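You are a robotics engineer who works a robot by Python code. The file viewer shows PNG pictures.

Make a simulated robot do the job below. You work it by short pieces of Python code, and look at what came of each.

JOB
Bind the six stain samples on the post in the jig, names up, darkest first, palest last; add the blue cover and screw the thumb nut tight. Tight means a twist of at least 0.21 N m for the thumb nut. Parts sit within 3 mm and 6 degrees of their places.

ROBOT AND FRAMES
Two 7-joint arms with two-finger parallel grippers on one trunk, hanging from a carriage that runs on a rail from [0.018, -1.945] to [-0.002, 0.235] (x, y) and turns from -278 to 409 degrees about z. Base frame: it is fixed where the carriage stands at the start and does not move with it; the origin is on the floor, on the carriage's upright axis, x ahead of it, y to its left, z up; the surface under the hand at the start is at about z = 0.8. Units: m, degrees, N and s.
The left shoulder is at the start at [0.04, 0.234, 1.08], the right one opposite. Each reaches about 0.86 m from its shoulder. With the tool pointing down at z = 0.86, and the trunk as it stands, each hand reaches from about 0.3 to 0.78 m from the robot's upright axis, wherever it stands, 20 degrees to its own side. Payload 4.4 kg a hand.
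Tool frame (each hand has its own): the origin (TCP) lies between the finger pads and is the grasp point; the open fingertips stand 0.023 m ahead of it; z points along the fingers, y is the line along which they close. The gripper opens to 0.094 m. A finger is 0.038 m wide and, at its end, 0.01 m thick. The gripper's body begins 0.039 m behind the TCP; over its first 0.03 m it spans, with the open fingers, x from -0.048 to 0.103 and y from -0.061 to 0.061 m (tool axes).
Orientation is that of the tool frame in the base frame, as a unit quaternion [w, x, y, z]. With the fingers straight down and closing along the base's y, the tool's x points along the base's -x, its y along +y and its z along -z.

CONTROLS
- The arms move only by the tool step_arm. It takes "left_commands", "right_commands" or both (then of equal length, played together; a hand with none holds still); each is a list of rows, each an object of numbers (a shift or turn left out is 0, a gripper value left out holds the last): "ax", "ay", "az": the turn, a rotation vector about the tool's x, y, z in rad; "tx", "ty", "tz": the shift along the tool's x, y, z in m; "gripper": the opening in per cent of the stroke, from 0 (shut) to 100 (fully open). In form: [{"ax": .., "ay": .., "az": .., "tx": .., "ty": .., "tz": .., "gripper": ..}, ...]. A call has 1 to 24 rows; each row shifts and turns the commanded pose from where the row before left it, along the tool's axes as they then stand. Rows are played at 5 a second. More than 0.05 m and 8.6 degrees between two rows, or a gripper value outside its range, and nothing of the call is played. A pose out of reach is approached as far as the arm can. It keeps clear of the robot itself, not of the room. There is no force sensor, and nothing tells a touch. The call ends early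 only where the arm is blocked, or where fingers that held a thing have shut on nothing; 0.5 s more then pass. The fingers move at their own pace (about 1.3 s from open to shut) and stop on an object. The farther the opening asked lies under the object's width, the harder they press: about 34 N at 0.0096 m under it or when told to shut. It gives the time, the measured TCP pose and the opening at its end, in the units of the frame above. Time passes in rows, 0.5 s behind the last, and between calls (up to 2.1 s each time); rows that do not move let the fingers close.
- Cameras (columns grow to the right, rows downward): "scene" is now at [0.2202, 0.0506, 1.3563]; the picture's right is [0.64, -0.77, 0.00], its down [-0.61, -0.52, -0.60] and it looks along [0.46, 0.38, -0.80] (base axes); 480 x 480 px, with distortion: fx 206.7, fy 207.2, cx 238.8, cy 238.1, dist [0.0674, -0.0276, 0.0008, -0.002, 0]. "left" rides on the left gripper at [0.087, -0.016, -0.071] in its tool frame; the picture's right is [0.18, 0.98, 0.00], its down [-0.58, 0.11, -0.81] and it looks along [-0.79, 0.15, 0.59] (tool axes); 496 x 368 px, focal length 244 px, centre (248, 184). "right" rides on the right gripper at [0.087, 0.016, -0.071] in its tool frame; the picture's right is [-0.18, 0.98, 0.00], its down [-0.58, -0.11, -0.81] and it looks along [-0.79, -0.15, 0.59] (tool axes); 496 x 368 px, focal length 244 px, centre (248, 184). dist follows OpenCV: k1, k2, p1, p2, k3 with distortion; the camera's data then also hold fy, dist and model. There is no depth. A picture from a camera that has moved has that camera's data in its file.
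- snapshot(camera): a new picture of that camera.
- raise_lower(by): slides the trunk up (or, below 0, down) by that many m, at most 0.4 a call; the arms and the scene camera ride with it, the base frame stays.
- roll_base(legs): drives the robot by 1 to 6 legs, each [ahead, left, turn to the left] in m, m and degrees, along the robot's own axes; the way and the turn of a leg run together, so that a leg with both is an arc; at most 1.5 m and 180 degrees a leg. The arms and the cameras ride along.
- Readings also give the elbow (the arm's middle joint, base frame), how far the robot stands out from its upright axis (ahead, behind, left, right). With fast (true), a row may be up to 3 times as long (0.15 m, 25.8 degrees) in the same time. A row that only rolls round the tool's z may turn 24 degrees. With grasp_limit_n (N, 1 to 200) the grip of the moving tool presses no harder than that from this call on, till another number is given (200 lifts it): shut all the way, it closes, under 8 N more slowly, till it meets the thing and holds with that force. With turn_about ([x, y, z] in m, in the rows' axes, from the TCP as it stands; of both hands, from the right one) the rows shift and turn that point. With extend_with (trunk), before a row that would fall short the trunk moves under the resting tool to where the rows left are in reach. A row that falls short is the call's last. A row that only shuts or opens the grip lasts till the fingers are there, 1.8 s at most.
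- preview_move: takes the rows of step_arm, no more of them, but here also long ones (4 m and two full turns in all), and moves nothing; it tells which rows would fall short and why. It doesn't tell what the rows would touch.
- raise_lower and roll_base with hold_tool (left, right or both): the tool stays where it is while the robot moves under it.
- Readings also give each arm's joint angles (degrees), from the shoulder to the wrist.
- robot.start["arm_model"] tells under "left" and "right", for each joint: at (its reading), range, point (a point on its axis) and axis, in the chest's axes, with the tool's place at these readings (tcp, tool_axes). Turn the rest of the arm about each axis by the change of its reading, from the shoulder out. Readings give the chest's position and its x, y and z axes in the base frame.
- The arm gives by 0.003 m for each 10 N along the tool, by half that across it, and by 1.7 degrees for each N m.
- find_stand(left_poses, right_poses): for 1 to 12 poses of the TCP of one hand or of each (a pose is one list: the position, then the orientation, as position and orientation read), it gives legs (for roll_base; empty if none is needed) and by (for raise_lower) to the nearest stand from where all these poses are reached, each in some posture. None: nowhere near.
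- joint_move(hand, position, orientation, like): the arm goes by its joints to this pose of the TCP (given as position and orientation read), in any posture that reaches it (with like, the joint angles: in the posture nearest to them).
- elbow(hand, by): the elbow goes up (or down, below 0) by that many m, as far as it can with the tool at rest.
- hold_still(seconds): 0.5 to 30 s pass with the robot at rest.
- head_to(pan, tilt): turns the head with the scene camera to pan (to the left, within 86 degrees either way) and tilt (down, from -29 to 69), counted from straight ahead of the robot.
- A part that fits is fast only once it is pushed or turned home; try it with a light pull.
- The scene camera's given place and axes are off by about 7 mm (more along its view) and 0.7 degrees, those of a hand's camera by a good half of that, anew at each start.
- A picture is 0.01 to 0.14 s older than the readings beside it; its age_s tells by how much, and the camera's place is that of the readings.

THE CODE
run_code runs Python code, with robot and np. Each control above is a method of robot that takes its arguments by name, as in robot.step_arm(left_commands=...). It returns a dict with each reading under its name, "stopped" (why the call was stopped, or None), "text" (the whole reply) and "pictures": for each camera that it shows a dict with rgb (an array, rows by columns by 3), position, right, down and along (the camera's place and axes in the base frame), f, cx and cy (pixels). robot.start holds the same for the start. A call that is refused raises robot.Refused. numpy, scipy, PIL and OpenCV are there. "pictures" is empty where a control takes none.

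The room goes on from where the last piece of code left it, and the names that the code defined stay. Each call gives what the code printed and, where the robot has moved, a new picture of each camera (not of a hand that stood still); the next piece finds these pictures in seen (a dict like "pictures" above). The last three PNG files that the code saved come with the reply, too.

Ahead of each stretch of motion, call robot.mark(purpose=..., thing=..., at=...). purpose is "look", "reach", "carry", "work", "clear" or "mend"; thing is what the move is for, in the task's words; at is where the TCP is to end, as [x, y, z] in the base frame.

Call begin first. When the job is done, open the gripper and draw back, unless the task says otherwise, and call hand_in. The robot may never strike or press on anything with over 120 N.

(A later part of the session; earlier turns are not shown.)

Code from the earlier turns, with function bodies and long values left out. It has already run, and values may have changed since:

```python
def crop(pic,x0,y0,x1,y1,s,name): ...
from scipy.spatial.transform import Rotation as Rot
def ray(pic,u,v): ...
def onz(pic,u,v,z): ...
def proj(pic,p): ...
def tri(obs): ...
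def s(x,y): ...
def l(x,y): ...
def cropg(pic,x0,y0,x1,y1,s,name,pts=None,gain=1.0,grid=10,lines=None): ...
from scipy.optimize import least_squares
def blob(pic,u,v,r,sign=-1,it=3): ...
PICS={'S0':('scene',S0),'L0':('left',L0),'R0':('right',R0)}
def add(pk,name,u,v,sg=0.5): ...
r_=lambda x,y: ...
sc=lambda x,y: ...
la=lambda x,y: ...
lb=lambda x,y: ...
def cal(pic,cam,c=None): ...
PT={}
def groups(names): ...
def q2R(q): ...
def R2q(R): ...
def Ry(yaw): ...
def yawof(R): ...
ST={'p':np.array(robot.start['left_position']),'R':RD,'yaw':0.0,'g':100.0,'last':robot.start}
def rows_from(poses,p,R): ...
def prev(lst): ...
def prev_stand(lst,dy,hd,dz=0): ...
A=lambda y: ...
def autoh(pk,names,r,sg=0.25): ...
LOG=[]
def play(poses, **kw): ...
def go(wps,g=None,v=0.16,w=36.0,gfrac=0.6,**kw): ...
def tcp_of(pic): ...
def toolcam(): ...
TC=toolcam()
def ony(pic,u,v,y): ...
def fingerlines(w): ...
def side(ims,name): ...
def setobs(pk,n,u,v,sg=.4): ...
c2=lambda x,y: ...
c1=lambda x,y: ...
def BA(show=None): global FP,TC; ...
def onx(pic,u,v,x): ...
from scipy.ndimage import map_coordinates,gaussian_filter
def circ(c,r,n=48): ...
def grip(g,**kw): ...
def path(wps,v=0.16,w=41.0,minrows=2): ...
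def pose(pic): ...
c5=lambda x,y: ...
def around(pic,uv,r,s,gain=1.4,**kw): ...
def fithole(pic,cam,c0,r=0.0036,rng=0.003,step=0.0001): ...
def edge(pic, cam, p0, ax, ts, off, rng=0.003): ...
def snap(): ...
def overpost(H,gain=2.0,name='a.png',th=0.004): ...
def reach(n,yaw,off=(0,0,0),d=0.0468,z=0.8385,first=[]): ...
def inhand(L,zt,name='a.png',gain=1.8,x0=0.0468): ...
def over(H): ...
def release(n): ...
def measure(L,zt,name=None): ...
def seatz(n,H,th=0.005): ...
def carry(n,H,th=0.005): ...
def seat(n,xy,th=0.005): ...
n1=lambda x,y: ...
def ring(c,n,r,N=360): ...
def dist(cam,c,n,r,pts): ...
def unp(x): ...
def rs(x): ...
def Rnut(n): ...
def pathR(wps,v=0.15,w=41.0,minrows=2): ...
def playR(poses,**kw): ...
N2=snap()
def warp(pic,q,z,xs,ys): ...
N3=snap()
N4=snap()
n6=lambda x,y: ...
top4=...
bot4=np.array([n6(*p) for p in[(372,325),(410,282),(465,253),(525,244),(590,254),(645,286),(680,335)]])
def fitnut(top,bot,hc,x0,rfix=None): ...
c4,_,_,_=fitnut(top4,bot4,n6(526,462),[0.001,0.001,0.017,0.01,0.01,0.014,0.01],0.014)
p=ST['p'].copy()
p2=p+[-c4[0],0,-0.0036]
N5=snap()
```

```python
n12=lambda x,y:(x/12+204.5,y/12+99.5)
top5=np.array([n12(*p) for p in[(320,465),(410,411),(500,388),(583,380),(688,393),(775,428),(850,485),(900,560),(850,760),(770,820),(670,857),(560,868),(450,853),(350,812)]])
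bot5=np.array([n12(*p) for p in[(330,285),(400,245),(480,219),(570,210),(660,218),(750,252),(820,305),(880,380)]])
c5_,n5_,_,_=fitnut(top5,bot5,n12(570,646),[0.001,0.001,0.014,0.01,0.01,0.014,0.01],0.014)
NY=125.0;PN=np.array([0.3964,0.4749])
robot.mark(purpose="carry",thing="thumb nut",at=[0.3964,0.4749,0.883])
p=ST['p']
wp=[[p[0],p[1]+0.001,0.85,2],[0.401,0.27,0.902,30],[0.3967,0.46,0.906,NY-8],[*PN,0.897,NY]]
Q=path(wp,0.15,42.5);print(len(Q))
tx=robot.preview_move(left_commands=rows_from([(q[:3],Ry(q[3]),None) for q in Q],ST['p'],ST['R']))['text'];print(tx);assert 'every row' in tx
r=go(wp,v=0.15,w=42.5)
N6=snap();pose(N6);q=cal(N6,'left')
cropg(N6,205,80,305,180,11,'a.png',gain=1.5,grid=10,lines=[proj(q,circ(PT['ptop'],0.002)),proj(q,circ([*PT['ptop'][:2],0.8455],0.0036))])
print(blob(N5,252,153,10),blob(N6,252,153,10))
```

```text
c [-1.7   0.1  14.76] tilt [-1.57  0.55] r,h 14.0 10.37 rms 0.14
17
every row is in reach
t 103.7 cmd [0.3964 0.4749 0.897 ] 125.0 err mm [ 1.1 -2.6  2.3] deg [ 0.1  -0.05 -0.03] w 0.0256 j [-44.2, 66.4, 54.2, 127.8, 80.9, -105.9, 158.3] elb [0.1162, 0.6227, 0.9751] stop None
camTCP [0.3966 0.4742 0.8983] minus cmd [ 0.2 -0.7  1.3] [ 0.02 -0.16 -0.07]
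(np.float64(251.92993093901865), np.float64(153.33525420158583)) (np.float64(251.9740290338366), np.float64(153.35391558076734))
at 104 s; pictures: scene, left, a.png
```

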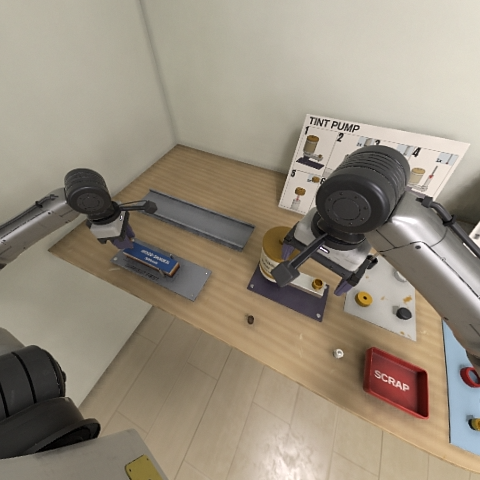

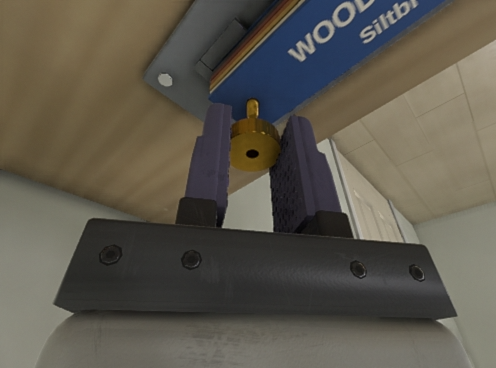

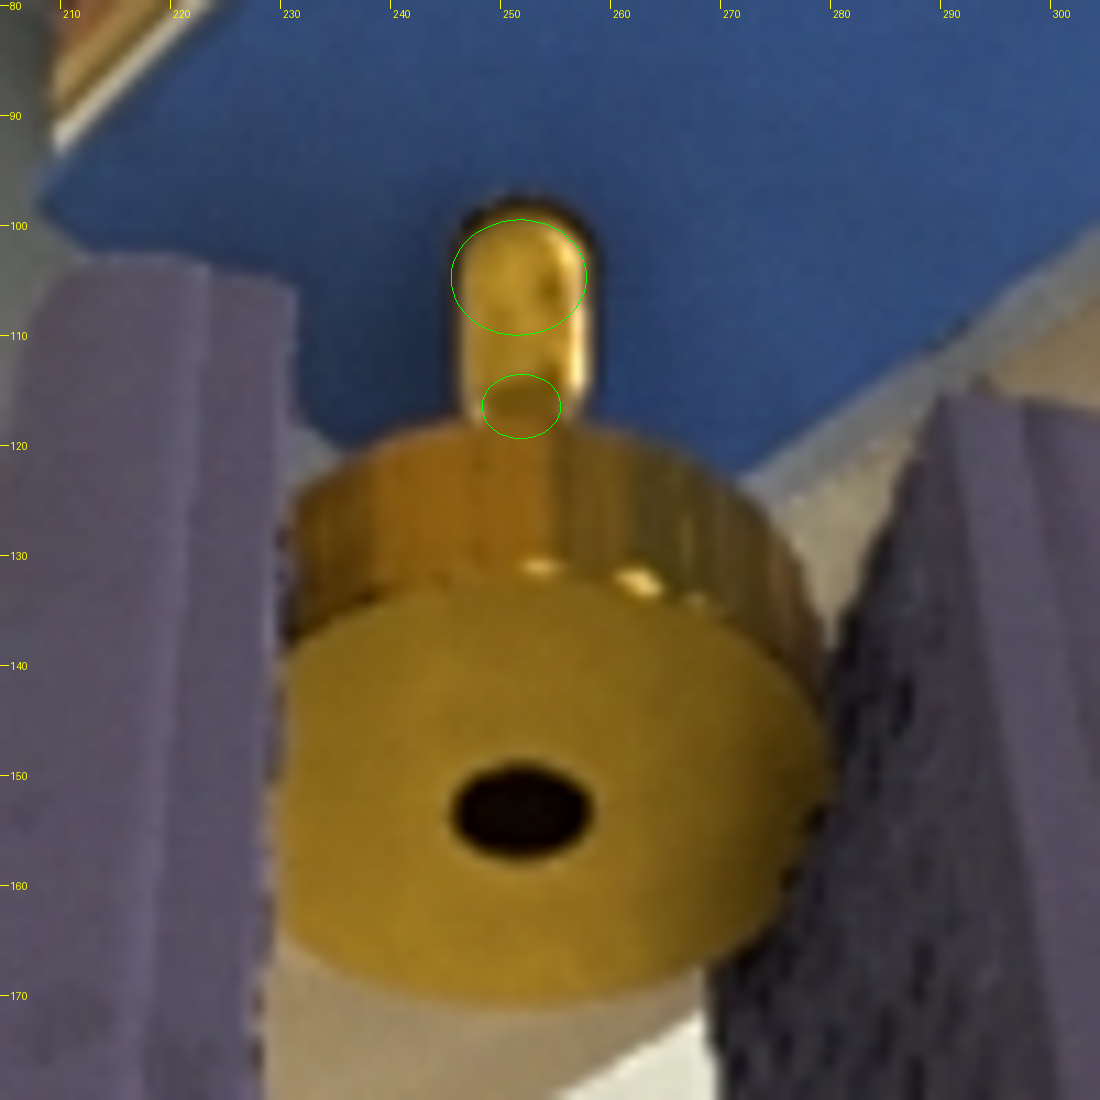

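```python
for z in(0.013,0.0135,0.014,0.0145):print('nut',np.round(onz(TC,251.95,153.35,z)*1e3,2))
for z in(0.0415,0.042,0.0425,0.043):print('post',np.round(onz(TC,252.1,116.8,z)*1e3,2))
p6,R6=tcp_of(N6);print(np.round(R6.inv().apply(PT['ptop']-p6)*1e3,2))
print('scr1',blob(N6,165,80,11,sign=1),proj(cal(N6,'left'),PT['scr1']))
# hand motion between N4 and N5 from two fixed screws
a4=blob(N4,378,71,15,sign=1,it=1);a5=blob(N5,381,78,15,sign=1,it=1);print(a4,a5)
ez=[(round(c_[2],4),np.round((np.array(r_['left_position'])-c_)*1e3,1)) for c_,y_,r_ in LOG[-22:]]
print(np.mean([e for _,e in ez],0))
side([around(N4,(378,71),20,10),around(N5,(381,78),20,10),around(N6,(165,80),20,10,pts=proj(cal(N6,'left'),PT['scr1']))],'a.png')
print(ST['last']['text'])
```

```text
nut [ 0.13 -0.33 13.  ]
nut [-0.39 -0.21 13.5 ]
nut [-0.9 -0.1 14. ]
nut [-1.42  0.02 14.5 ]
post [-0.54  0.35 41.5 ]
post [-0.93  0.44 42.  ]
post [-1.32  0.53 42.5 ]
post [-1.71  0.62 43.  ]
[-0.92  0.33 42.23]
scr1 (np.float64(164.98266803878028), np.float64(79.5663218328549)) [[164.2715  80.1217]]
(np.float64(377.53323412698415), np.float64(69.94103692201519)) (np.float64(379.72206117313885), np.float64(77.89866345206318))
[-0.2182 -0.5091  1.6227]
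t: 103.7
left_position: [0.3975, 0.4723, 0.8993]
left_orientation: [-0.001, 0.887, -0.462, 0.0]
left_grip_width: 0.0256
left_joint angles: [-44.2, 66.4, 54.2, 127.8, 80.9, -105.9, 158.3]
left_elbow: [0.1162, 0.6227, 0.9751]
right_position: [0.4445, -0.0089, 1.0445]
right_orientation: [0.0, 0.13, 0.992, 0.0]
right_grip_width: 0.0941
right_joint angles: [86.4, 3.8, -64.8, 95.5, 88.6, -115.2, 90.6]
right_elbow: [0.3423, -0.2892, 1.0701]
left joints allow a turn about the tool's z of: [330.0, -10.0]
trunk travel left (down, up): [-0.216, 0.554]
robot x, y, heading: [-0.0022, 0.045, -14.9]
stands out: [0.499, 0.108, 0.66, 0.306]
chest position: [-0.0007, 0.0444, 1.08]
chest axes: [[0.9663, -0.2574, 0.0], [0.2574, 0.9663, 0.0], [0.0, 0.0, 1.0]]
head pan, tilt: [40.1, 53.3]
at 104 s; pictures: a.png
```

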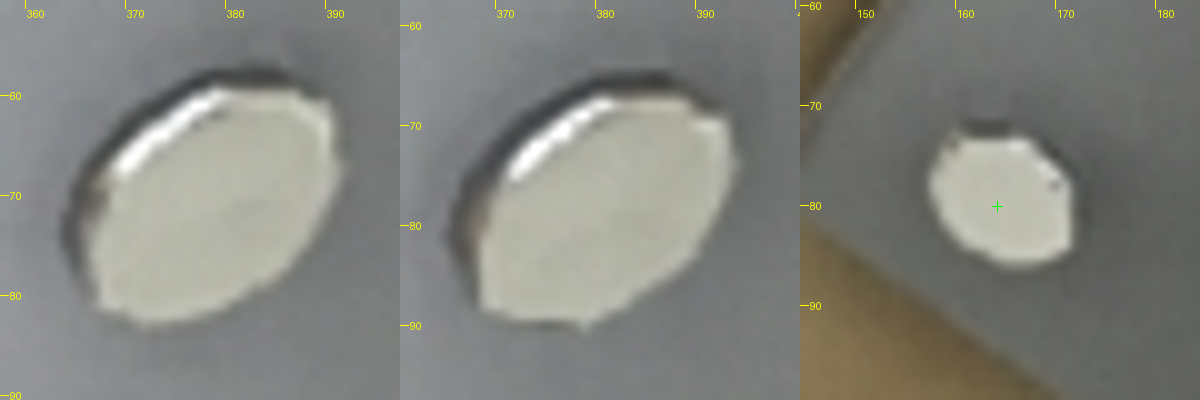

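```python
NO=np.array([-0.0008,0.0,0])
xy=PN+[-0.0005,0.0];AX=xy+Ry(NY).apply(NO)[:2];print('axis cmd',AX)
r=go([[*xy,0.889,NY],[*xy,0.8800,NY]],v=0.02)
def nutlook(name='a.png'):
    N=snap();pose(N);q=cal(N,'left');b=blob(N,252,153,10);print('nut hole px',np.round(b,2))
    cropg(N,195,85,315,185,9,name,gain=1.5,grid=10,lines=[proj(q,circ([*PT['ptop'][:2],0.8445],0.0036))]);return N
N7=nutlook();print('scr1',blob(N7,*proj(cal(N7,'left'),PT['scr1'])[0],12,sign=1))
```

```text
axis cmd [0.3954 0.4756]
t 105.3 cmd [0.3959 0.4749 0.88  ] 125.0 err mm [ 0.7 -2.  -0.4] deg [-0.05 -0.1  -0.18] w 0.0256 j [-44.7, 65.6, 51.8, 127.6, 78.7, -103.7, 157.5] elb [0.1132, 0.6221, 0.9723] stop None
camTCP [0.3956 0.4748 0.8796] minus cmd [-0.3 -0.1 -0.4] [-0.06 -0.04 -0.19]
nut hole px [251.94 153.36]
scr1 (np.float64(158.76738515174364), np.float64(95.16215369247793))
at 105 s; pictures: scene, left, a.png
```

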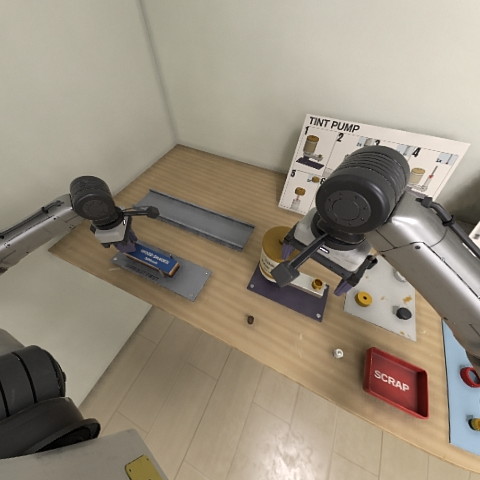

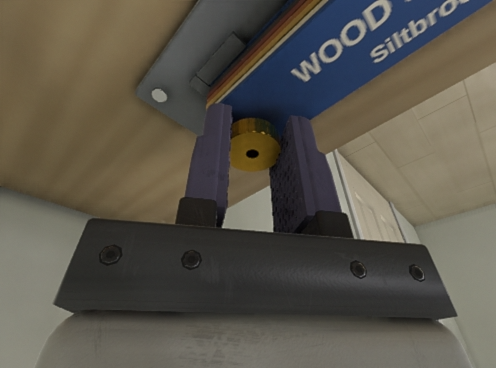

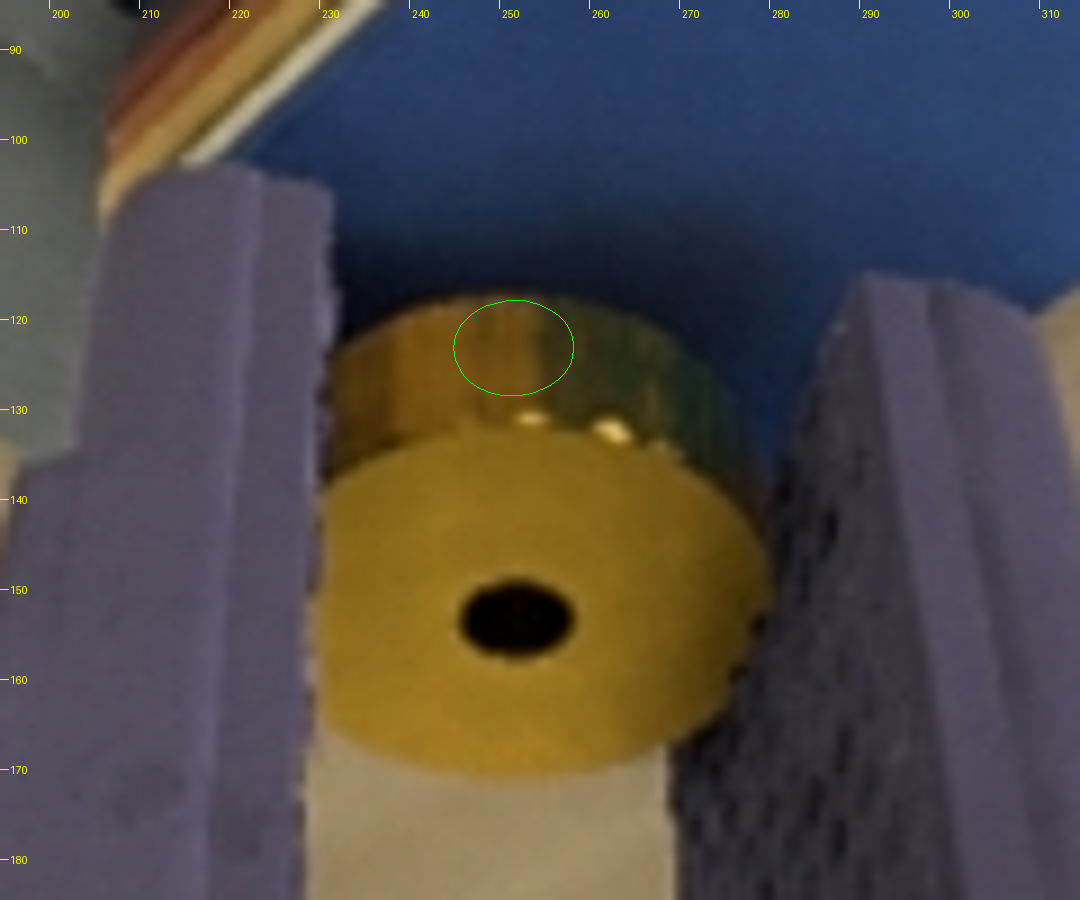

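```python
def zvis(N):
    uv=blob(N,*proj(cal(N,'left'),PT['scr1'])[0],12,sign=1);s6=onz(TC,164.98,79.57,0.8985-0.8093)
    s_=onx(TC,*uv,s6[0]);return np.round(uv,2),round(0.8093+s_[2],4),round((s_[1]-s6[1])*1e3,2)
print(zvis(N7))
r=go([[*xy,0.8760,NY]],v=0.012)
N8=nutlook();print(zvis(N8))
```

```text
(array([158.77,  95.16]), np.float64(0.8802), np.float64(-0.43))
t 106.1 cmd [0.3959 0.4749 0.876 ] 125.0 err mm [ 0.6 -1.   3.1] deg [ 0.05  0.1  -0.28] w 0.0256 j [-44.7, 65.5, 51.4, 127.5, 78.5, -103.5, 157.4] elb [0.1118, 0.6205, 0.9718] stop None
camTCP [0.3956 0.4744 0.8769] minus cmd [-0.3 -0.5  0.9] [ 0.01  0.07 -0.22]
nut hole px [251.96 153.32]
(array([157.95,  96.98]), np.float64(0.8782), np.float64(-0.53))
at 106 s; pictures: scene, a.png
```

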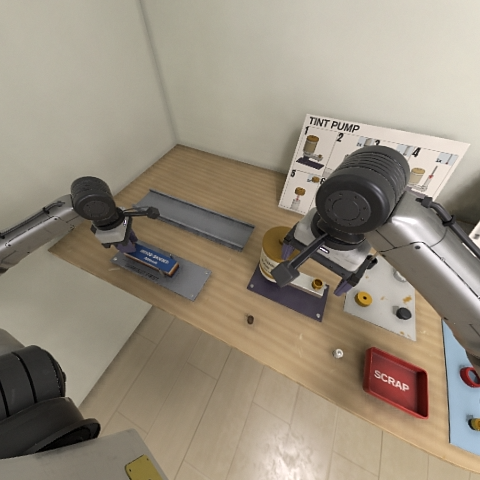

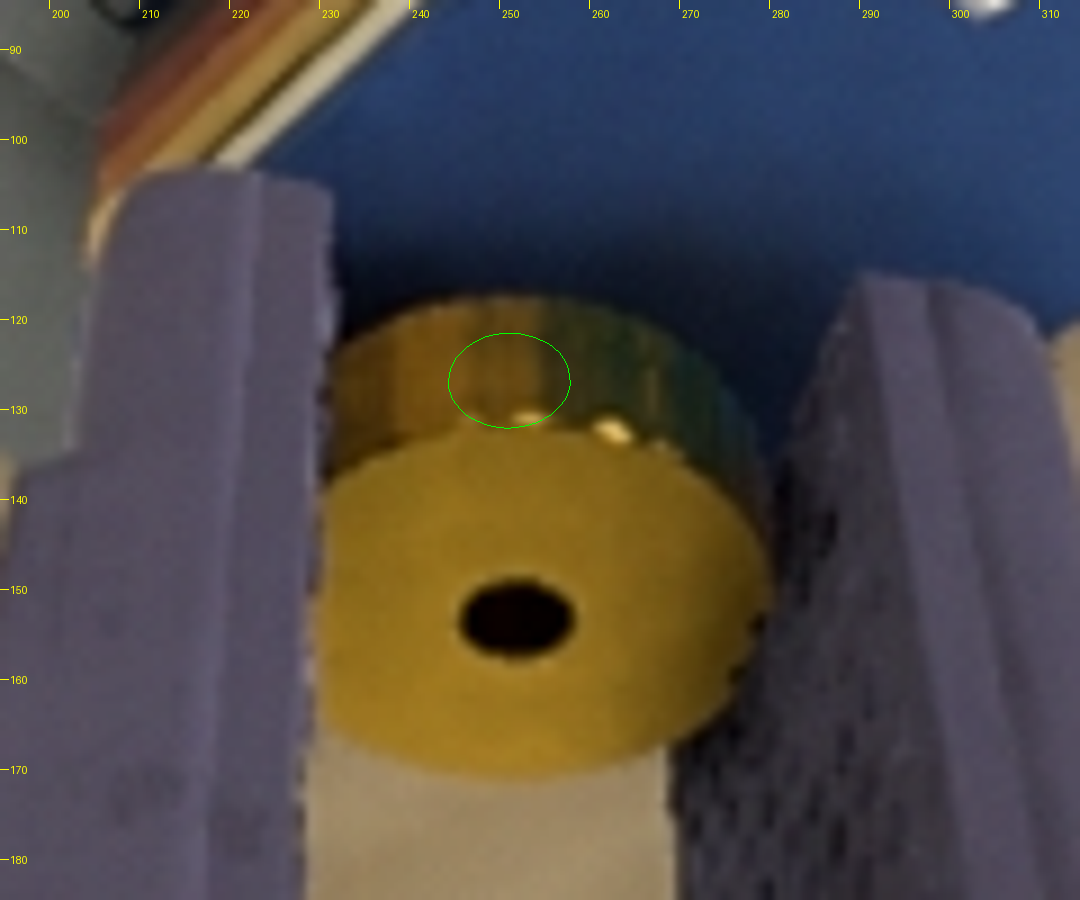

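```python
def screw(y1,z1,step=8.4,**kw):
    y0=ST['yaw'];z0=ST['p'][2];n=int(np.ceil(abs(y1-y0)/step));ps=[]
    for i in range(1,n+1):
        y=y0+(y1-y0)*i/n;ps.append((*(AX-Ry(y).apply(NO)[:2]),z0+(z1-z0)*i/n,y,None))
    return play(ps,**kw)
robot.mark(purpose="work",thing="thumb nut",at=[0.396,0.475,0.874])
r=screw(0,0.8752)
N9=nutlook()
```

```text
t 109.5 cmd [0.3946 0.4756 0.8752] 0.0 err mm [-0.5  0.   2.6] deg [0.   0.11 0.  ] w 0.0256 j [-51.6, 67.3, 55.6, 127.6, 80.0, -99.9, 33.3] elb [0.1097, 0.6261, 0.9889] stop None
camTCP [0.3947 0.4768 0.8772] minus cmd [0.  1.3 2. ] [ 0.14  0.19 -0.03]
nut hole px [251.93 153.32]
at 110 s; pictures: scene, left, a.png
```

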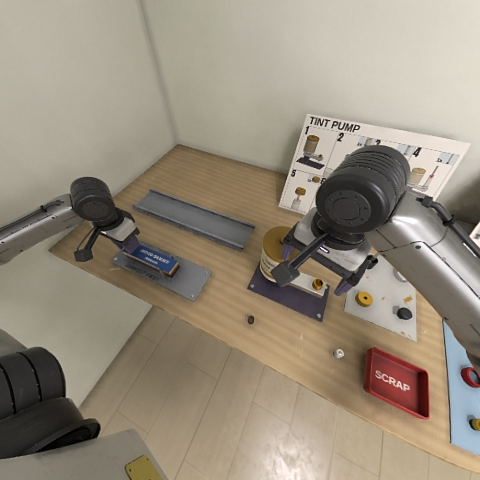

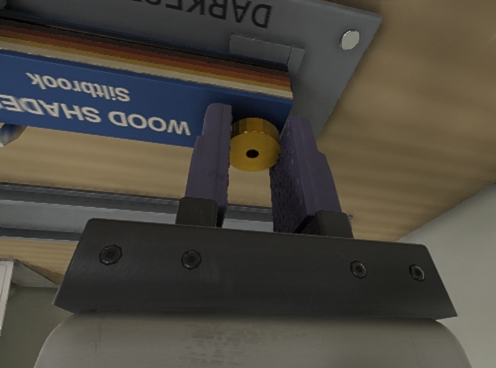

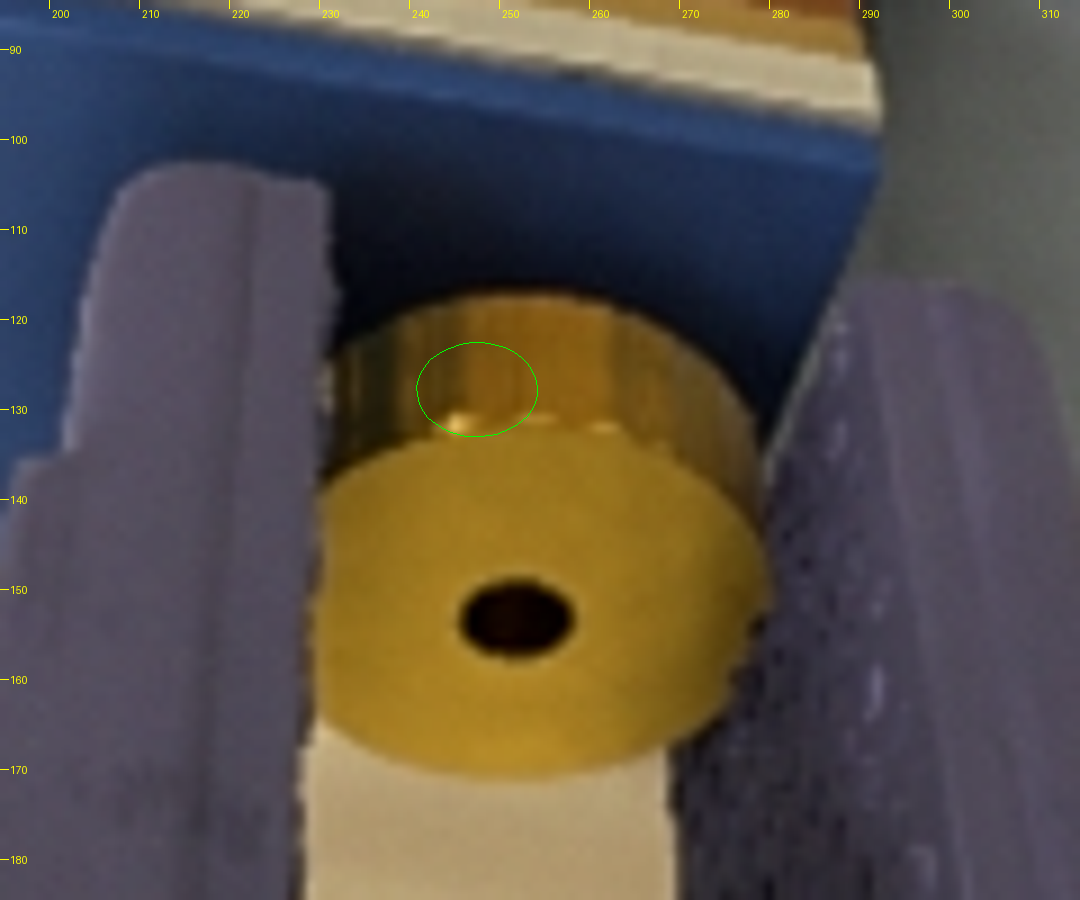

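```python
def lag(r): return np.degrees((q2R(r['left_orientation'])*ST['R'].inv()).as_rotvec())[2]
AX=AX+[0.0002,-0.0002]
r=screw(-100,0.8746);N10=nutlook('b.png')
if lag(r)<0.5:
    r=screw(-199,0.8740);N11=nutlook()
```

```text
t 112.3 cmd [0.3958 0.4761 0.8746] -100.0 err mm [ 0.2 -0.8  3.4] deg [-0.18 -0.15  0.02] w 0.0256 j [-50.8, 67.1, 55.1, 127.4, 79.7, -100.2, -66.9] elb [0.1083, 0.6247, 0.987] stop None
camTCP [0.3959 0.4754 0.878 ] minus cmd [ 0.1 -0.8  3.4] [ 0.17 -0.01  0.09]
nut hole px [252.04 153.24]
t 115.0 cmd [0.3964 0.4751 0.874 ] -199.0 err mm [ 1.5 -0.1  4.6] deg [-0.02 -0.11 -0.11] w 0.0256 j [-50.9, 67.4, 55.0, 127.4, 79.9, -99.8, -165.8] elb [0.111, 0.6224, 0.9909] stop None
camTCP [0.3966 0.4757 0.877 ] minus cmd [0.2 0.6 3. ] [-0.03 -0.2  -0.13]
nut hole px [251.94 153.31]
at 115 s; pictures: scene, left, b.png, a.png
```

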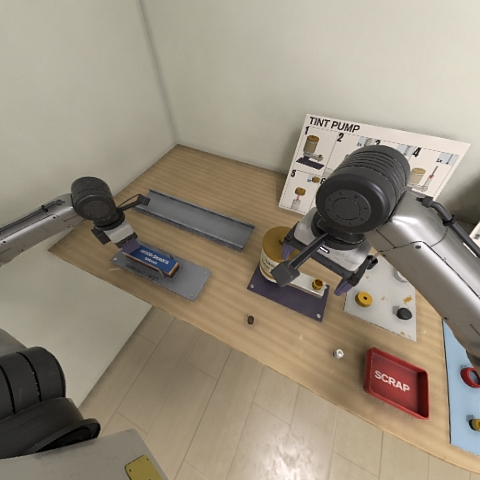

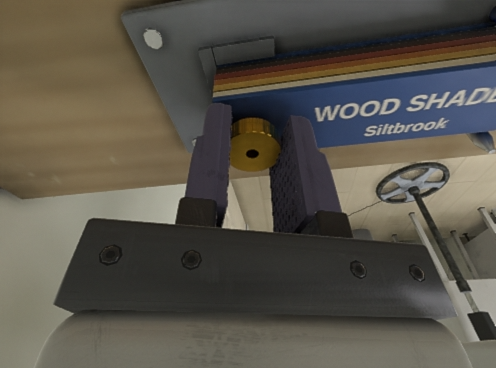

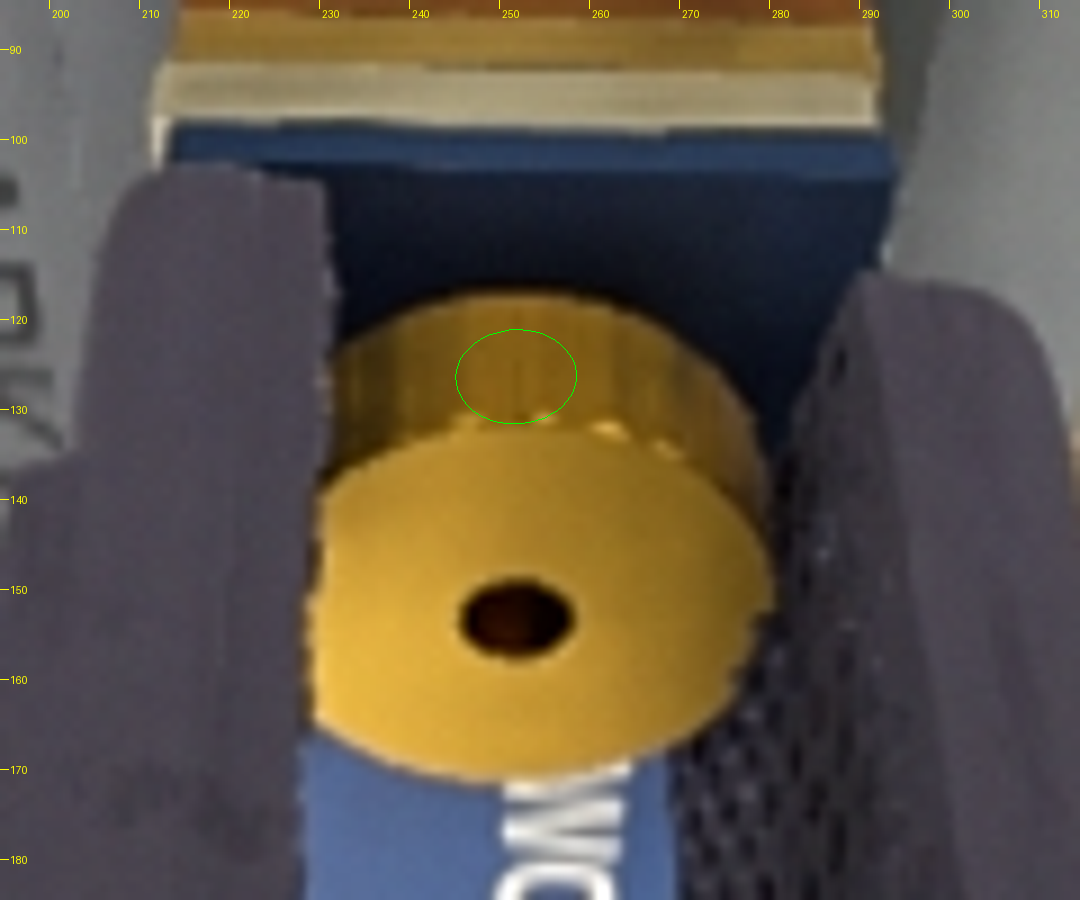

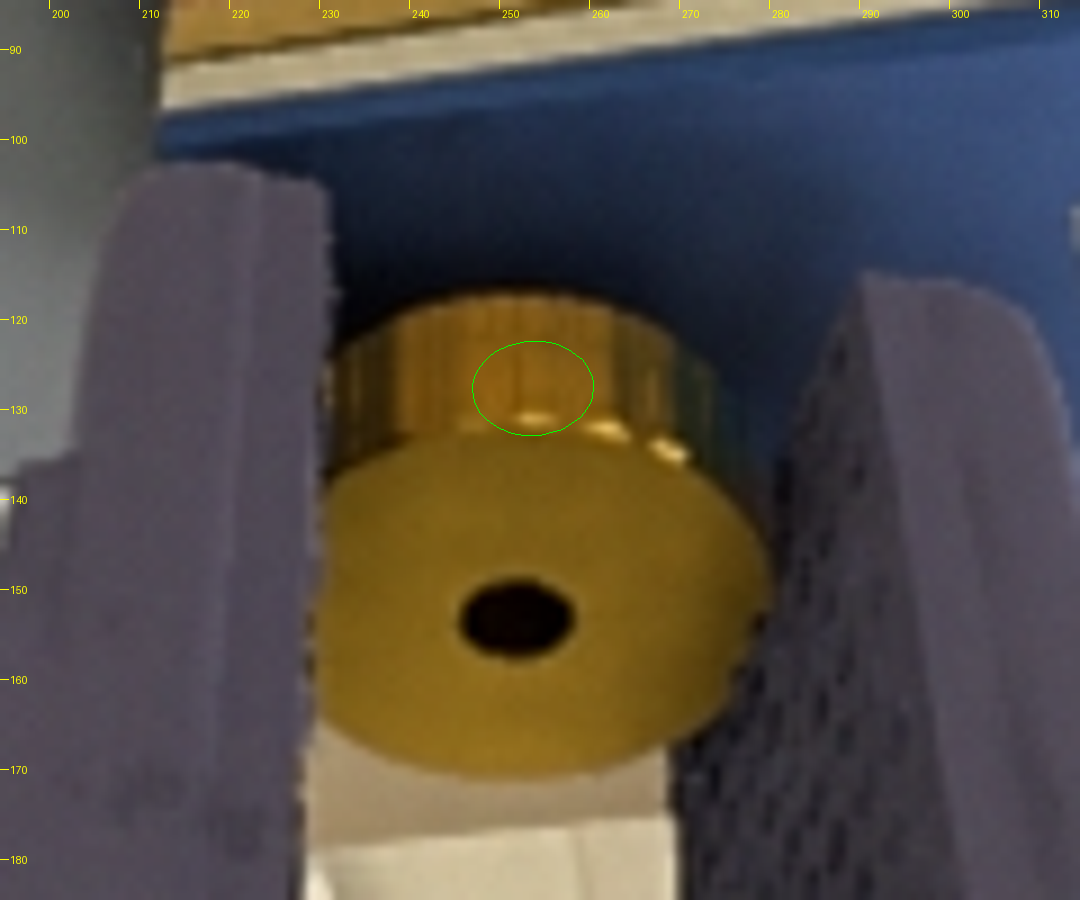

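```python
def rewind(z,y1=131.0,g=38):
    y0=ST['yaw'];p0=ST['p'].copy();p=np.r_[AX-Ry(y1).apply(NO)[:2],z]
    ps=[(p0[0],p0[1],z,y0,None),(p0[0],p0[1],z,y0,g),(*p,y0+8,None)]
    rem=y1-y0-8-8;n=int(np.ceil(rem/23.5))
    ps+=[(*p,y0+8+rem*i/n,None) for i in range(1,n+1)]+[(*p,y1,None)]
    return play(ps)
def rows_from(poses,p,R):
    rows=[]
    for (p2,R2,g) in poses:
        t=R.inv().apply(np.asarray(p2)-p);a=(R.inv()*R2).as_rotvec()
        r={k:(float(x) if abs(x)>1e-9 else 0.0) for k,x in zip(('tx','ty','tz','ax','ay','az'),np.r_[t,a])}
        if g is not None:r['gripper']=float(g)
        rows.append(r);p=np.asarray(p2,float);R=R2
    return rows
r=rewind(0.8762,y1=131)
N12=nutlook()
def nutz(N):
    # nut height from its hole's pixel, with the hand's height fixed by the cover's print
    return blob(N,252,153,10)
def align(N,ref,refpose,xs,ys,z=0.845):
    X,Y=np.meshgrid(xs,ys);G=np.stack([X.ravel(),Y.ravel(),np.full(X.size,z)],1)
    def samp(img,p,R):
        uv=proj(TC,R.inv().apply(G-p));w=map_coordinates(img,[uv[:,1],uv[:,0]],order=1,mode='nearest').reshape(X.shape)
        w=gaussian_filter(w,1.2)-gaussian_filter(w,8);return (w/w.std()).ravel()
    im=lambda P_:np.log(np.asarray(P_['rgb']).astype(float)[...,0]+20)
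    a=samp(im(ref),*refpose);b=im(N);p,R=tcp_of(N)
    so=least_squares(lambda x:np.r_[samp(b,p+x[:3]*1e-3,Rot.from_rotvec(np.radians(x[3:]))*R)-a,x[3:]/0.1*2],np.zeros(6)+0.01,diff_step=1e-2)
    return p+so.x[:3]*1e-3,Rot.from_rotvec(np.radians(so.x[3:]))*R,so.fun.std()
REF=(np.array([0.3959,0.4748,0.8782])-tcp_of(N8)[1].apply(NO),tcp_of(N8)[1])
def nuth(N):
    p,R,e=align(N,N8,REF,np.arange(0.374,0.419,0.0004),np.arange(0.405,0.452,0.0004))
    o,d=ray(TC,*blob(N,252,153,10,it=6));o=p+R.apply(o);d=R.apply(d);t=((np.array([0.3959,0.4748])-o[:2])@d[:2])/(d[:2]@d[:2])
    print('hand',np.round(p*1e3,2),'fit',round(e,2),'nut top',np.round((o+t*d)*1e3,2))
for N in(N7,N8,N11,N12):nuth(N)
```

```text
t 119.6 cmd [0.3962 0.4748 0.8762] 131.0 err mm [ 0.8 -1.2  2.9] deg [ 0.1  -0.05 -0.13] w 0.0353 j [-41.7, 64.5, 49.8, 127.5, 77.7, -105.3, 163.2] elb [0.113, 0.6144, 0.9604] stop None
camTCP [0.3972 0.4746 0.8789] minus cmd [ 1.  -0.2  2.7] [ 0.01 -0.09 -0.09]
nut hole px [251.99 151.35]
hand [396.01 475.4  880.6 ] fit 0.19 nut top [396.46 475.41 867.71]
hand [396.36 474.14 878.2 ] fit 0.0 nut top [395.97 474.88 864.27]
hand [396.56 475.1  877.32] fit 0.45 nut top [395.98 475.52 863.45]
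hand [396.05 474.56 878.18] fit 0.28 nut top [396.02 474.96 863.41]
at 120 s; pictures: scene, left, a.png
```

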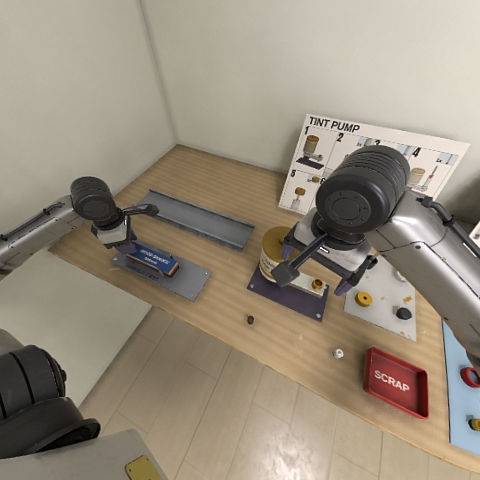

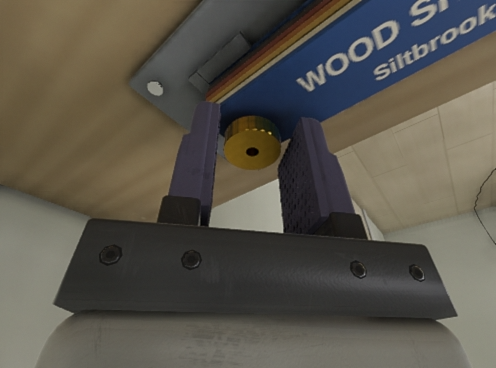

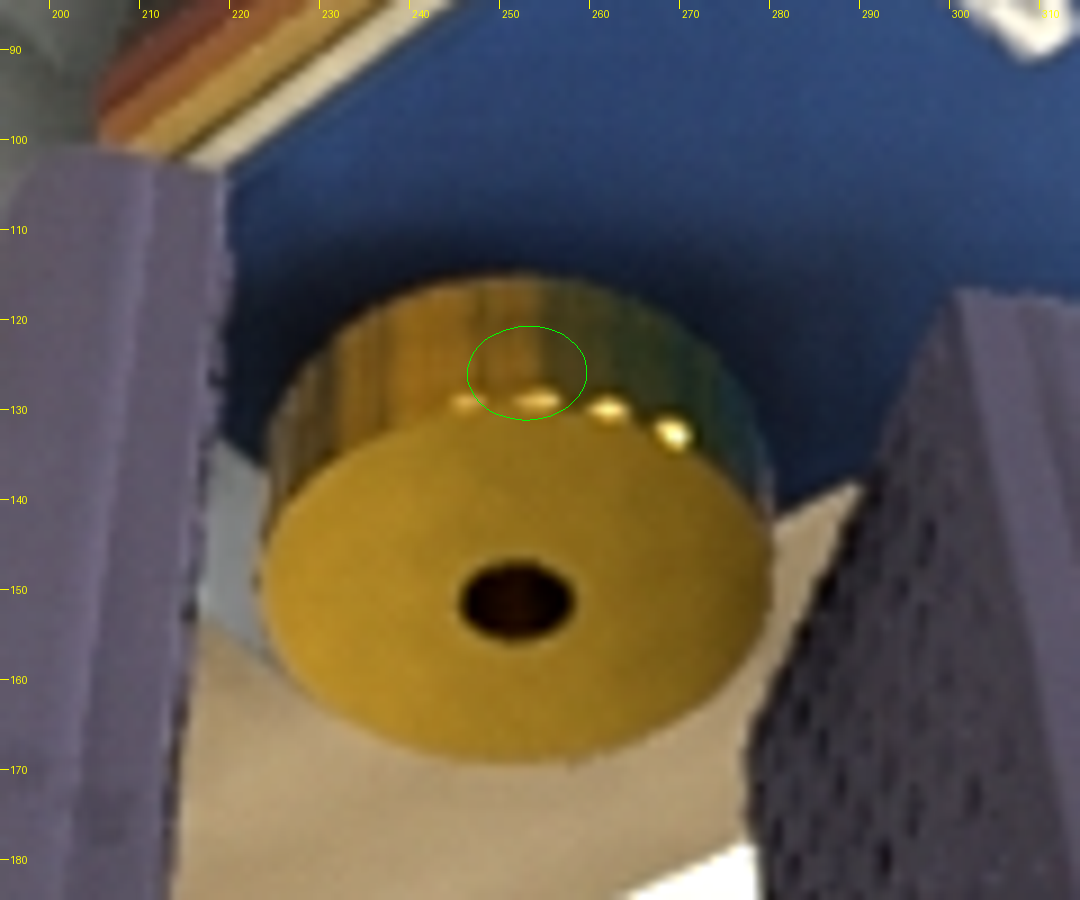

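```python
NO=np.zeros(3);AX=np.array([0.3958,0.4752])
def roll(y1,step=15.0):
    y0=ST['yaw'];n=int(np.ceil(abs(y1-y0)/step))+1;w=np.r_[0.5,np.ones(n-2),0.5];f=np.cumsum(w)/w.sum()
    return [(*ST['p'],y0+(y1-y0)*x,None) for x in f]
def stroke(z,stops=(21,-89,-199)):
    y=ST['yaw'];r=play([(*AX,z,y,None),(*AX,z,y,0)],grasp_limit_n=20);ims=[];Ns=[]
    assert 0.023<r['left_grip_width']<0.03
    N=snap();ims.append(cropg(N,220,110,285,175,6,None,gain=1.5));Ns.append(N)
    for y1 in stops:
        r=play(roll(y1));N=snap();pose(N);print('lag',round(lag(r),2),'hole',np.round(blob(N,252,153,10),2));ims.append(cropg(N,220,110,285,175,6,None,gain=1.5));Ns.append(N)
        if lag(r)>0.4:break
    side(ims,'a.png');return r,Ns
r,Ns=stroke(0.8750)
if ST['yaw']<-190:nuth(Ns[-1])
```

```text
t 120.8 cmd [0.3958 0.4752 0.875 ] 131.0 err mm [ 0.8 -0.1  2.6] deg [ 0.1  -0.05 -0.03] w 0.0272 j [-41.7, 64.3, 49.5, 127.5, 77.5, -105.1, 163.2] elb [0.113, 0.6144, 0.9604] stop None
t 123.0 cmd [0.3958 0.4752 0.875 ] 21.0 err mm [-0.5 -1.8  0. ] deg [-0.06  0.34 -0.13] w 0.0268 j [-47.9, 66.4, 53.0, 127.3, 79.1, -101.6, 53.7] elb [0.1113, 0.6197, 0.9791] stop None
camTCP [0.3958 0.4757 0.8774] minus cmd [0.  0.5 2.4] [-0.05  0.26 -0.09]
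lag -0.13 hole [252.33 154.07]
t 125.1 cmd [0.3958 0.4752 0.875 ] -89.0 err mm [-0.4 -1.5  0. ] deg [ 0.16  0.   -0.19] w 0.0268 j [-50.4, 67.0, 54.5, 127.4, 79.4, -100.2, -56.0] elb [0.1085, 0.6232, 0.9852] stop None
camTCP [0.3955 0.4753 0.8757] minus cmd [-0.3  0.1  0.7] [ 0.13  0.06 -0.02]
lag -0.19 hole [252.37 154.  ]
t 128.0 cmd [0.3958 0.4752 0.875 ] -199.0 err mm [ 0.4 -0.3  2.6] deg [ 0.    0.   -0.11] w 0.0268 j [-51.1, 67.2, 54.9, 127.5, 79.8, -99.8, -165.9] elb [0.1112, 0.6228, 0.9902] stop None
camTCP [0.3959 0.4748 0.8753] minus cmd [ 0.1 -0.4  0.3] [-0.01  0.02 -0.08]
lag -0.11 hole [252.36 153.89]
hand [395.4  475.44 874.93] fit 0.43 nut top [395.98 475.5  862.63]
at 128 s; pictures: scene, left, a.png
```

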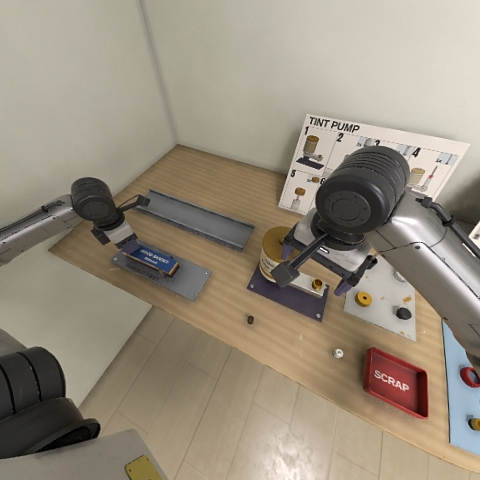

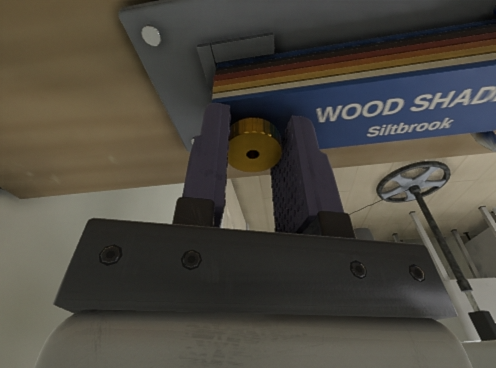

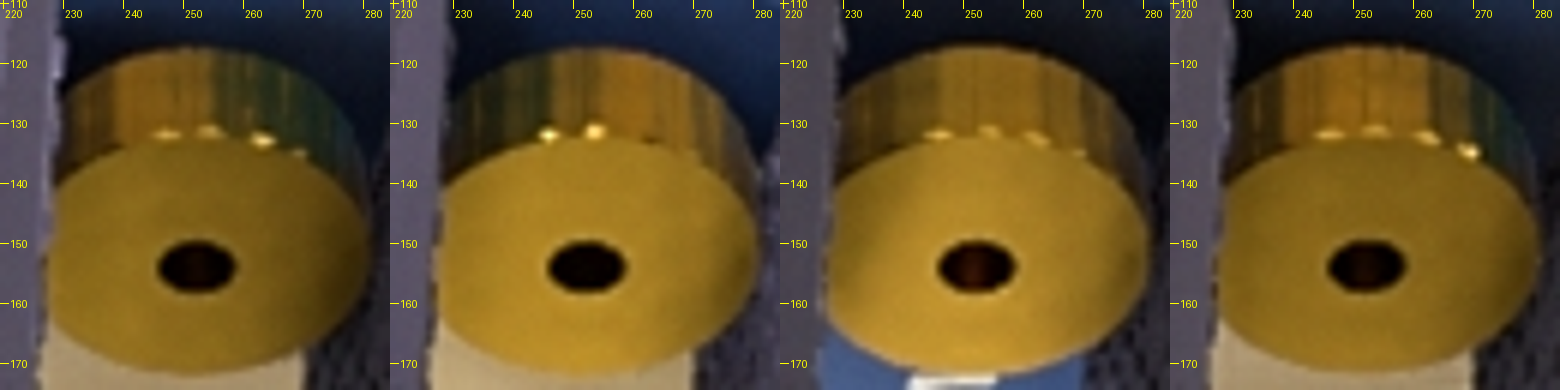

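```python
def rewind(y1=131.0,g=38):
    y0=ST['yaw'];p=ST['p'].copy()
    return play([(*p,y0,g)]+roll(y1,23.6))
r=rewind();N=snap();nuth(N)
r,Ns=stroke(0.8741)
if ST['yaw']<-190:nuth(Ns[-1])
```

```text
t 132.7 cmd [0.3958 0.4752 0.875 ] 131.0 err mm [ 0.  -0.4  2.7] deg [-0.1   0.05 -0.18] w 0.036 j [-43.2, 64.7, 50.5, 127.6, 78.1, -104.3, 163.2] elb [0.1106, 0.6188, 0.963] stop None
hand [395.51 475.58 876.47] fit 0.26 nut top [396.   474.94 862.38]
t 133.9 cmd [0.3958 0.4752 0.8741] 131.0 err mm [ 0.9 -0.1  3.5] deg [-0.1   0.05 -0.18] w 0.027 j [-43.2, 64.8, 50.4, 127.4, 78.1, -104.2, 163.2] elb [0.1104, 0.6167, 0.9668] stop None
t 136.1 cmd [0.3958 0.4752 0.8741] 21.0 err mm [0.6 0.1 3.3] deg [0.3  0.29 0.32] w 0.0268 j [-49.5, 67.1, 53.9, 127.4, 79.5, -100.8, 54.5] elb [0.1106, 0.6249, 0.9839] stop None
camTCP [0.3949 0.4738 0.8766] minus cmd [-0.9 -1.4  2.5] [0.21 0.36 0.34]
lag 0.32 hole [252.34 151.78]
t 138.3 cmd [0.3958 0.4752 0.8741] -89.0 err mm [1.2 0.4 2.6] deg [-0.08 -0.08 -0.19] w 0.0268 j [-51.1, 67.1, 54.9, 127.5, 79.5, -99.7, -56.1] elb [0.108, 0.6271, 0.9884] stop None
camTCP [0.3954 0.4743 0.876 ] minus cmd [-0.4 -0.9  1.9] [ 0.1  -0.03 -0.13]
lag -0.19 hole [252.42 151.82]
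t 140.5 cmd [0.3958 0.4752 0.8741] -199.0 err mm [1.4 0.5 2.3] deg [-0.11  0.02 -0.23] w 0.0268 j [-52.9, 67.6, 56.0, 127.3, 80.0, -98.7, -166.0] elb [0.111, 0.6263, 0.9923] stop None
camTCP [0.3943 0.4758 0.8746] minus cmd [-1.5  0.6  0.5] [-0.16 -0.06 -0.14]
lag -0.23 hole [252.33 151.75]
hand [395.37 475.56 875.14] fit 0.46 nut top [395.99 475.63 861.44]
at 140 s; pictures: scene, a.png
```

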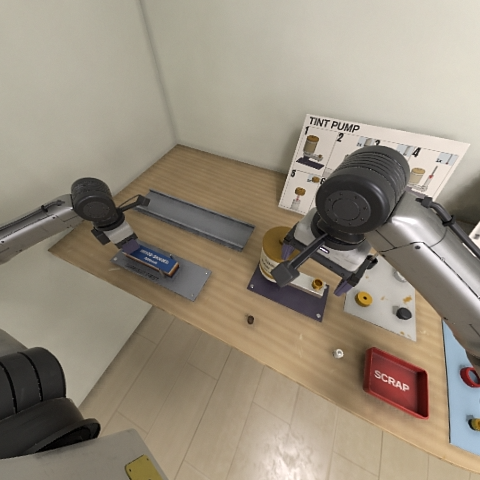

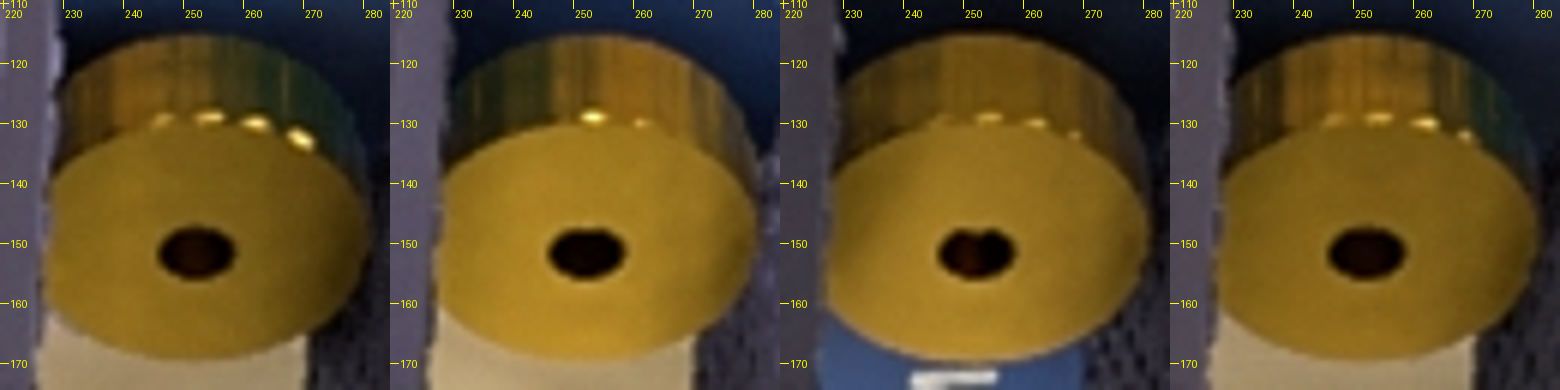

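```python
r=rewind();N=snap();nuth(N)
r,Ns=stroke(0.8727)
if ST['yaw']<-190:nuth(Ns[-1])
```

```text
t 144.5 cmd [0.3958 0.4752 0.8741] 131.0 err mm [1.2 0.1 2.1] deg [0.1  0.21 0.07] w 0.0359 j [-40.0, 63.6, 48.4, 127.3, 77.0, -106.2, 162.9] elb [0.1124, 0.6151, 0.9543] stop None
hand [395.38 475.24 874.86] fit 0.29 nut top [395.93 474.84 861.5 ]
t 146.0 cmd [0.3958 0.4752 0.8727] 131.0 err mm [ 1.  -1.2  2. ] deg [ 0.1   0.21 -0.03] w 0.0255 j [-40.0, 63.5, 48.3, 127.3, 76.9, -106.0, 162.7] elb [0.1124, 0.6151, 0.9543] stop None
t 148.2 cmd [0.3958 0.4752 0.8727] 21.0 err mm [-0.8 -0.9  2. ] deg [ 0.02 -0.11 -0.13] w 0.0255 j [-47.6, 66.0, 52.6, 127.4, 78.6, -101.5, 53.5] elb [0.1088, 0.6223, 0.9777] stop None
camTCP [0.396  0.4756 0.8739] minus cmd [0.2 0.4 1.2] [-0.04  0.07 -0.04]
lag -0.13 hole [252.43 153.88]
t 150.3 cmd [0.3958 0.4752 0.8727] -89.0 err mm [-0.7  0.   2.3] deg [-0.08  0.24 -0.27] w 0.0255 j [-49.9, 67.0, 53.6, 127.2, 79.2, -100.0, -56.3] elb [0.1093, 0.6256, 0.9874] stop None
camTCP [0.395  0.4754 0.8742] minus cmd [-0.8  0.2  1.5] [-0.01  0.14 -0.34]
lag -0.27 hole [252.43 153.87]
t 152.4 cmd [0.3958 0.4752 0.8727] -199.0 err mm [ 0.9 -1.3  0.1] deg [-0.19  0.26 -0.11] w 0.0255 j [-52.3, 67.6, 55.2, 127.3, 79.8, -98.8, -166.0] elb [0.109, 0.6254, 0.9928] stop None
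camTCP [0.3963 0.4755 0.8735] minus cmd [0.5 0.3 0.8] [-0.07  0.11 -0.29]
lag -0.11 hole [252.39 154.08]
hand [395.49 475.45 872.87] fit 0.47 nut top [395.98 475.53 860.63]
at 152 s; pictures: scene, a.png
```

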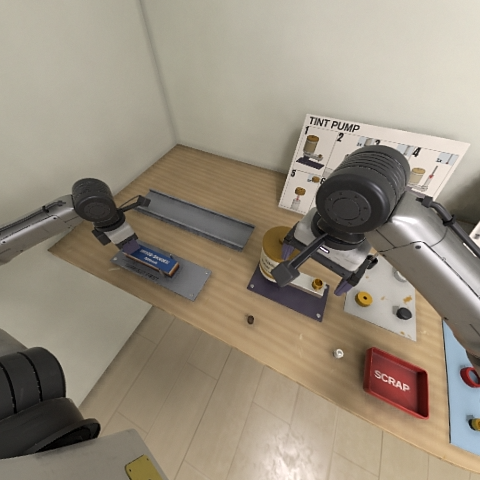

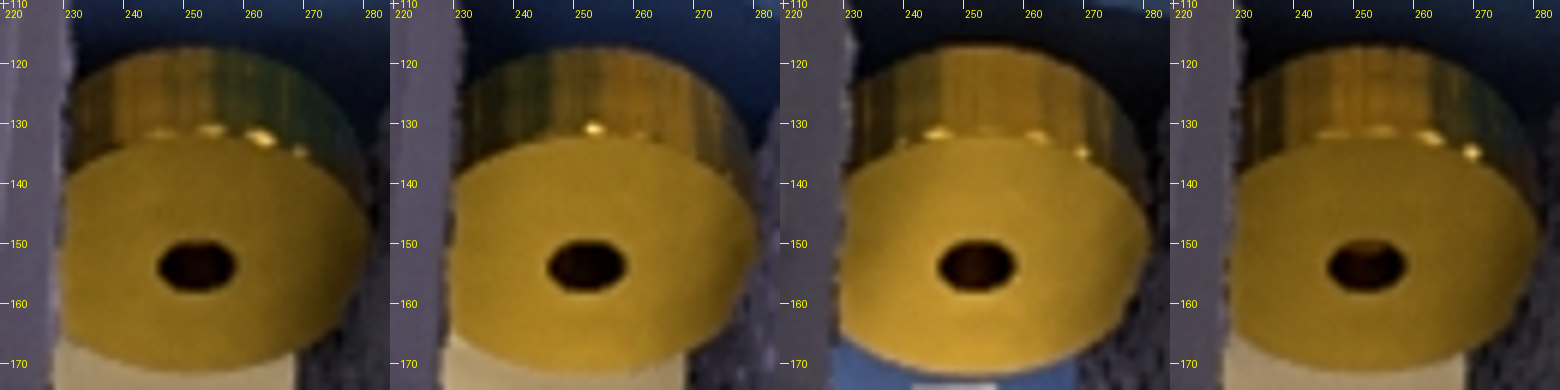

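```python
r=rewind();N=snap();nuth(N)
r,Ns=stroke(0.8720)
if ST['yaw']<-190:nuth(Ns[-1])
```

```text
t 156.7 cmd [0.3958 0.4752 0.8727] 131.0 err mm [ 0.7 -1.1  0.6] deg [ 0.05  0.1  -0.03] w 0.0353 j [-42.5, 64.4, 49.7, 127.4, 77.5, -104.5, 163.1] elb [0.1091, 0.6146, 0.962] stop None
hand [395.57 475.51 873.41] fit 0.31 nut top [395.97 474.9  860.58]
t 157.8 cmd [0.3958 0.4752 0.872 ] 131.0 err mm [ 0.7 -0.8  0.6] deg [ 0.05  0.1  -0.03] w 0.027 j [-42.6, 64.4, 49.7, 127.4, 77.4, -104.4, 163.0] elb [0.1091, 0.6146, 0.962] stop None
t 160.1 cmd [0.3958 0.4752 0.872 ] 21.0 err mm [ 0.5 -0.7  0.6] deg [ 0.    0.   -0.15] w 0.0267 j [-50.0, 66.8, 53.7, 127.3, 79.0, -99.9, 53.7] elb [0.1087, 0.6222, 0.9864] stop None
camTCP [0.3962 0.4745 0.8732] minus cmd [ 0.4 -0.7  1.2] [-0.06  0.04 -0.11]
lag -0.15 hole [252.7  153.17]
t 162.4 cmd [0.3958 0.4752 0.872 ] -89.0 err mm [ 0.5 -0.7  1.1] deg [0.   0.   0.13] w 0.0258 j [-51.5, 67.2, 54.6, 127.4, 79.3, -99.1, -55.7] elb [0.1083, 0.6265, 0.9923] stop None
camTCP [0.3956 0.475  0.8733] minus cmd [-0.2 -0.2  1.3] [0.01 0.05 0.26]
lag 0.13 hole [252.59 153.23]
t 164.8 cmd [0.3958 0.4752 0.872 ] -199.0 err mm [ 0.8 -1.1  0.7] deg [ 0.11 -0.02  0.11] w 0.0273 j [-54.4, 68.0, 56.5, 127.4, 79.9, -97.7, -165.4] elb [0.108, 0.6248, 0.9957] stop None
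camTCP [0.3967 0.4748 0.8735] minus cmd [ 0.9 -0.4  1.5] [ 0.11 -0.03  0.15]
lag 0.11 hole [252.51 153.63]
hand [395.24 475.5  872.83] fit 0.47 nut top [395.98 475.54 860.5 ]
at 165 s; pictures: scene, a.png
```

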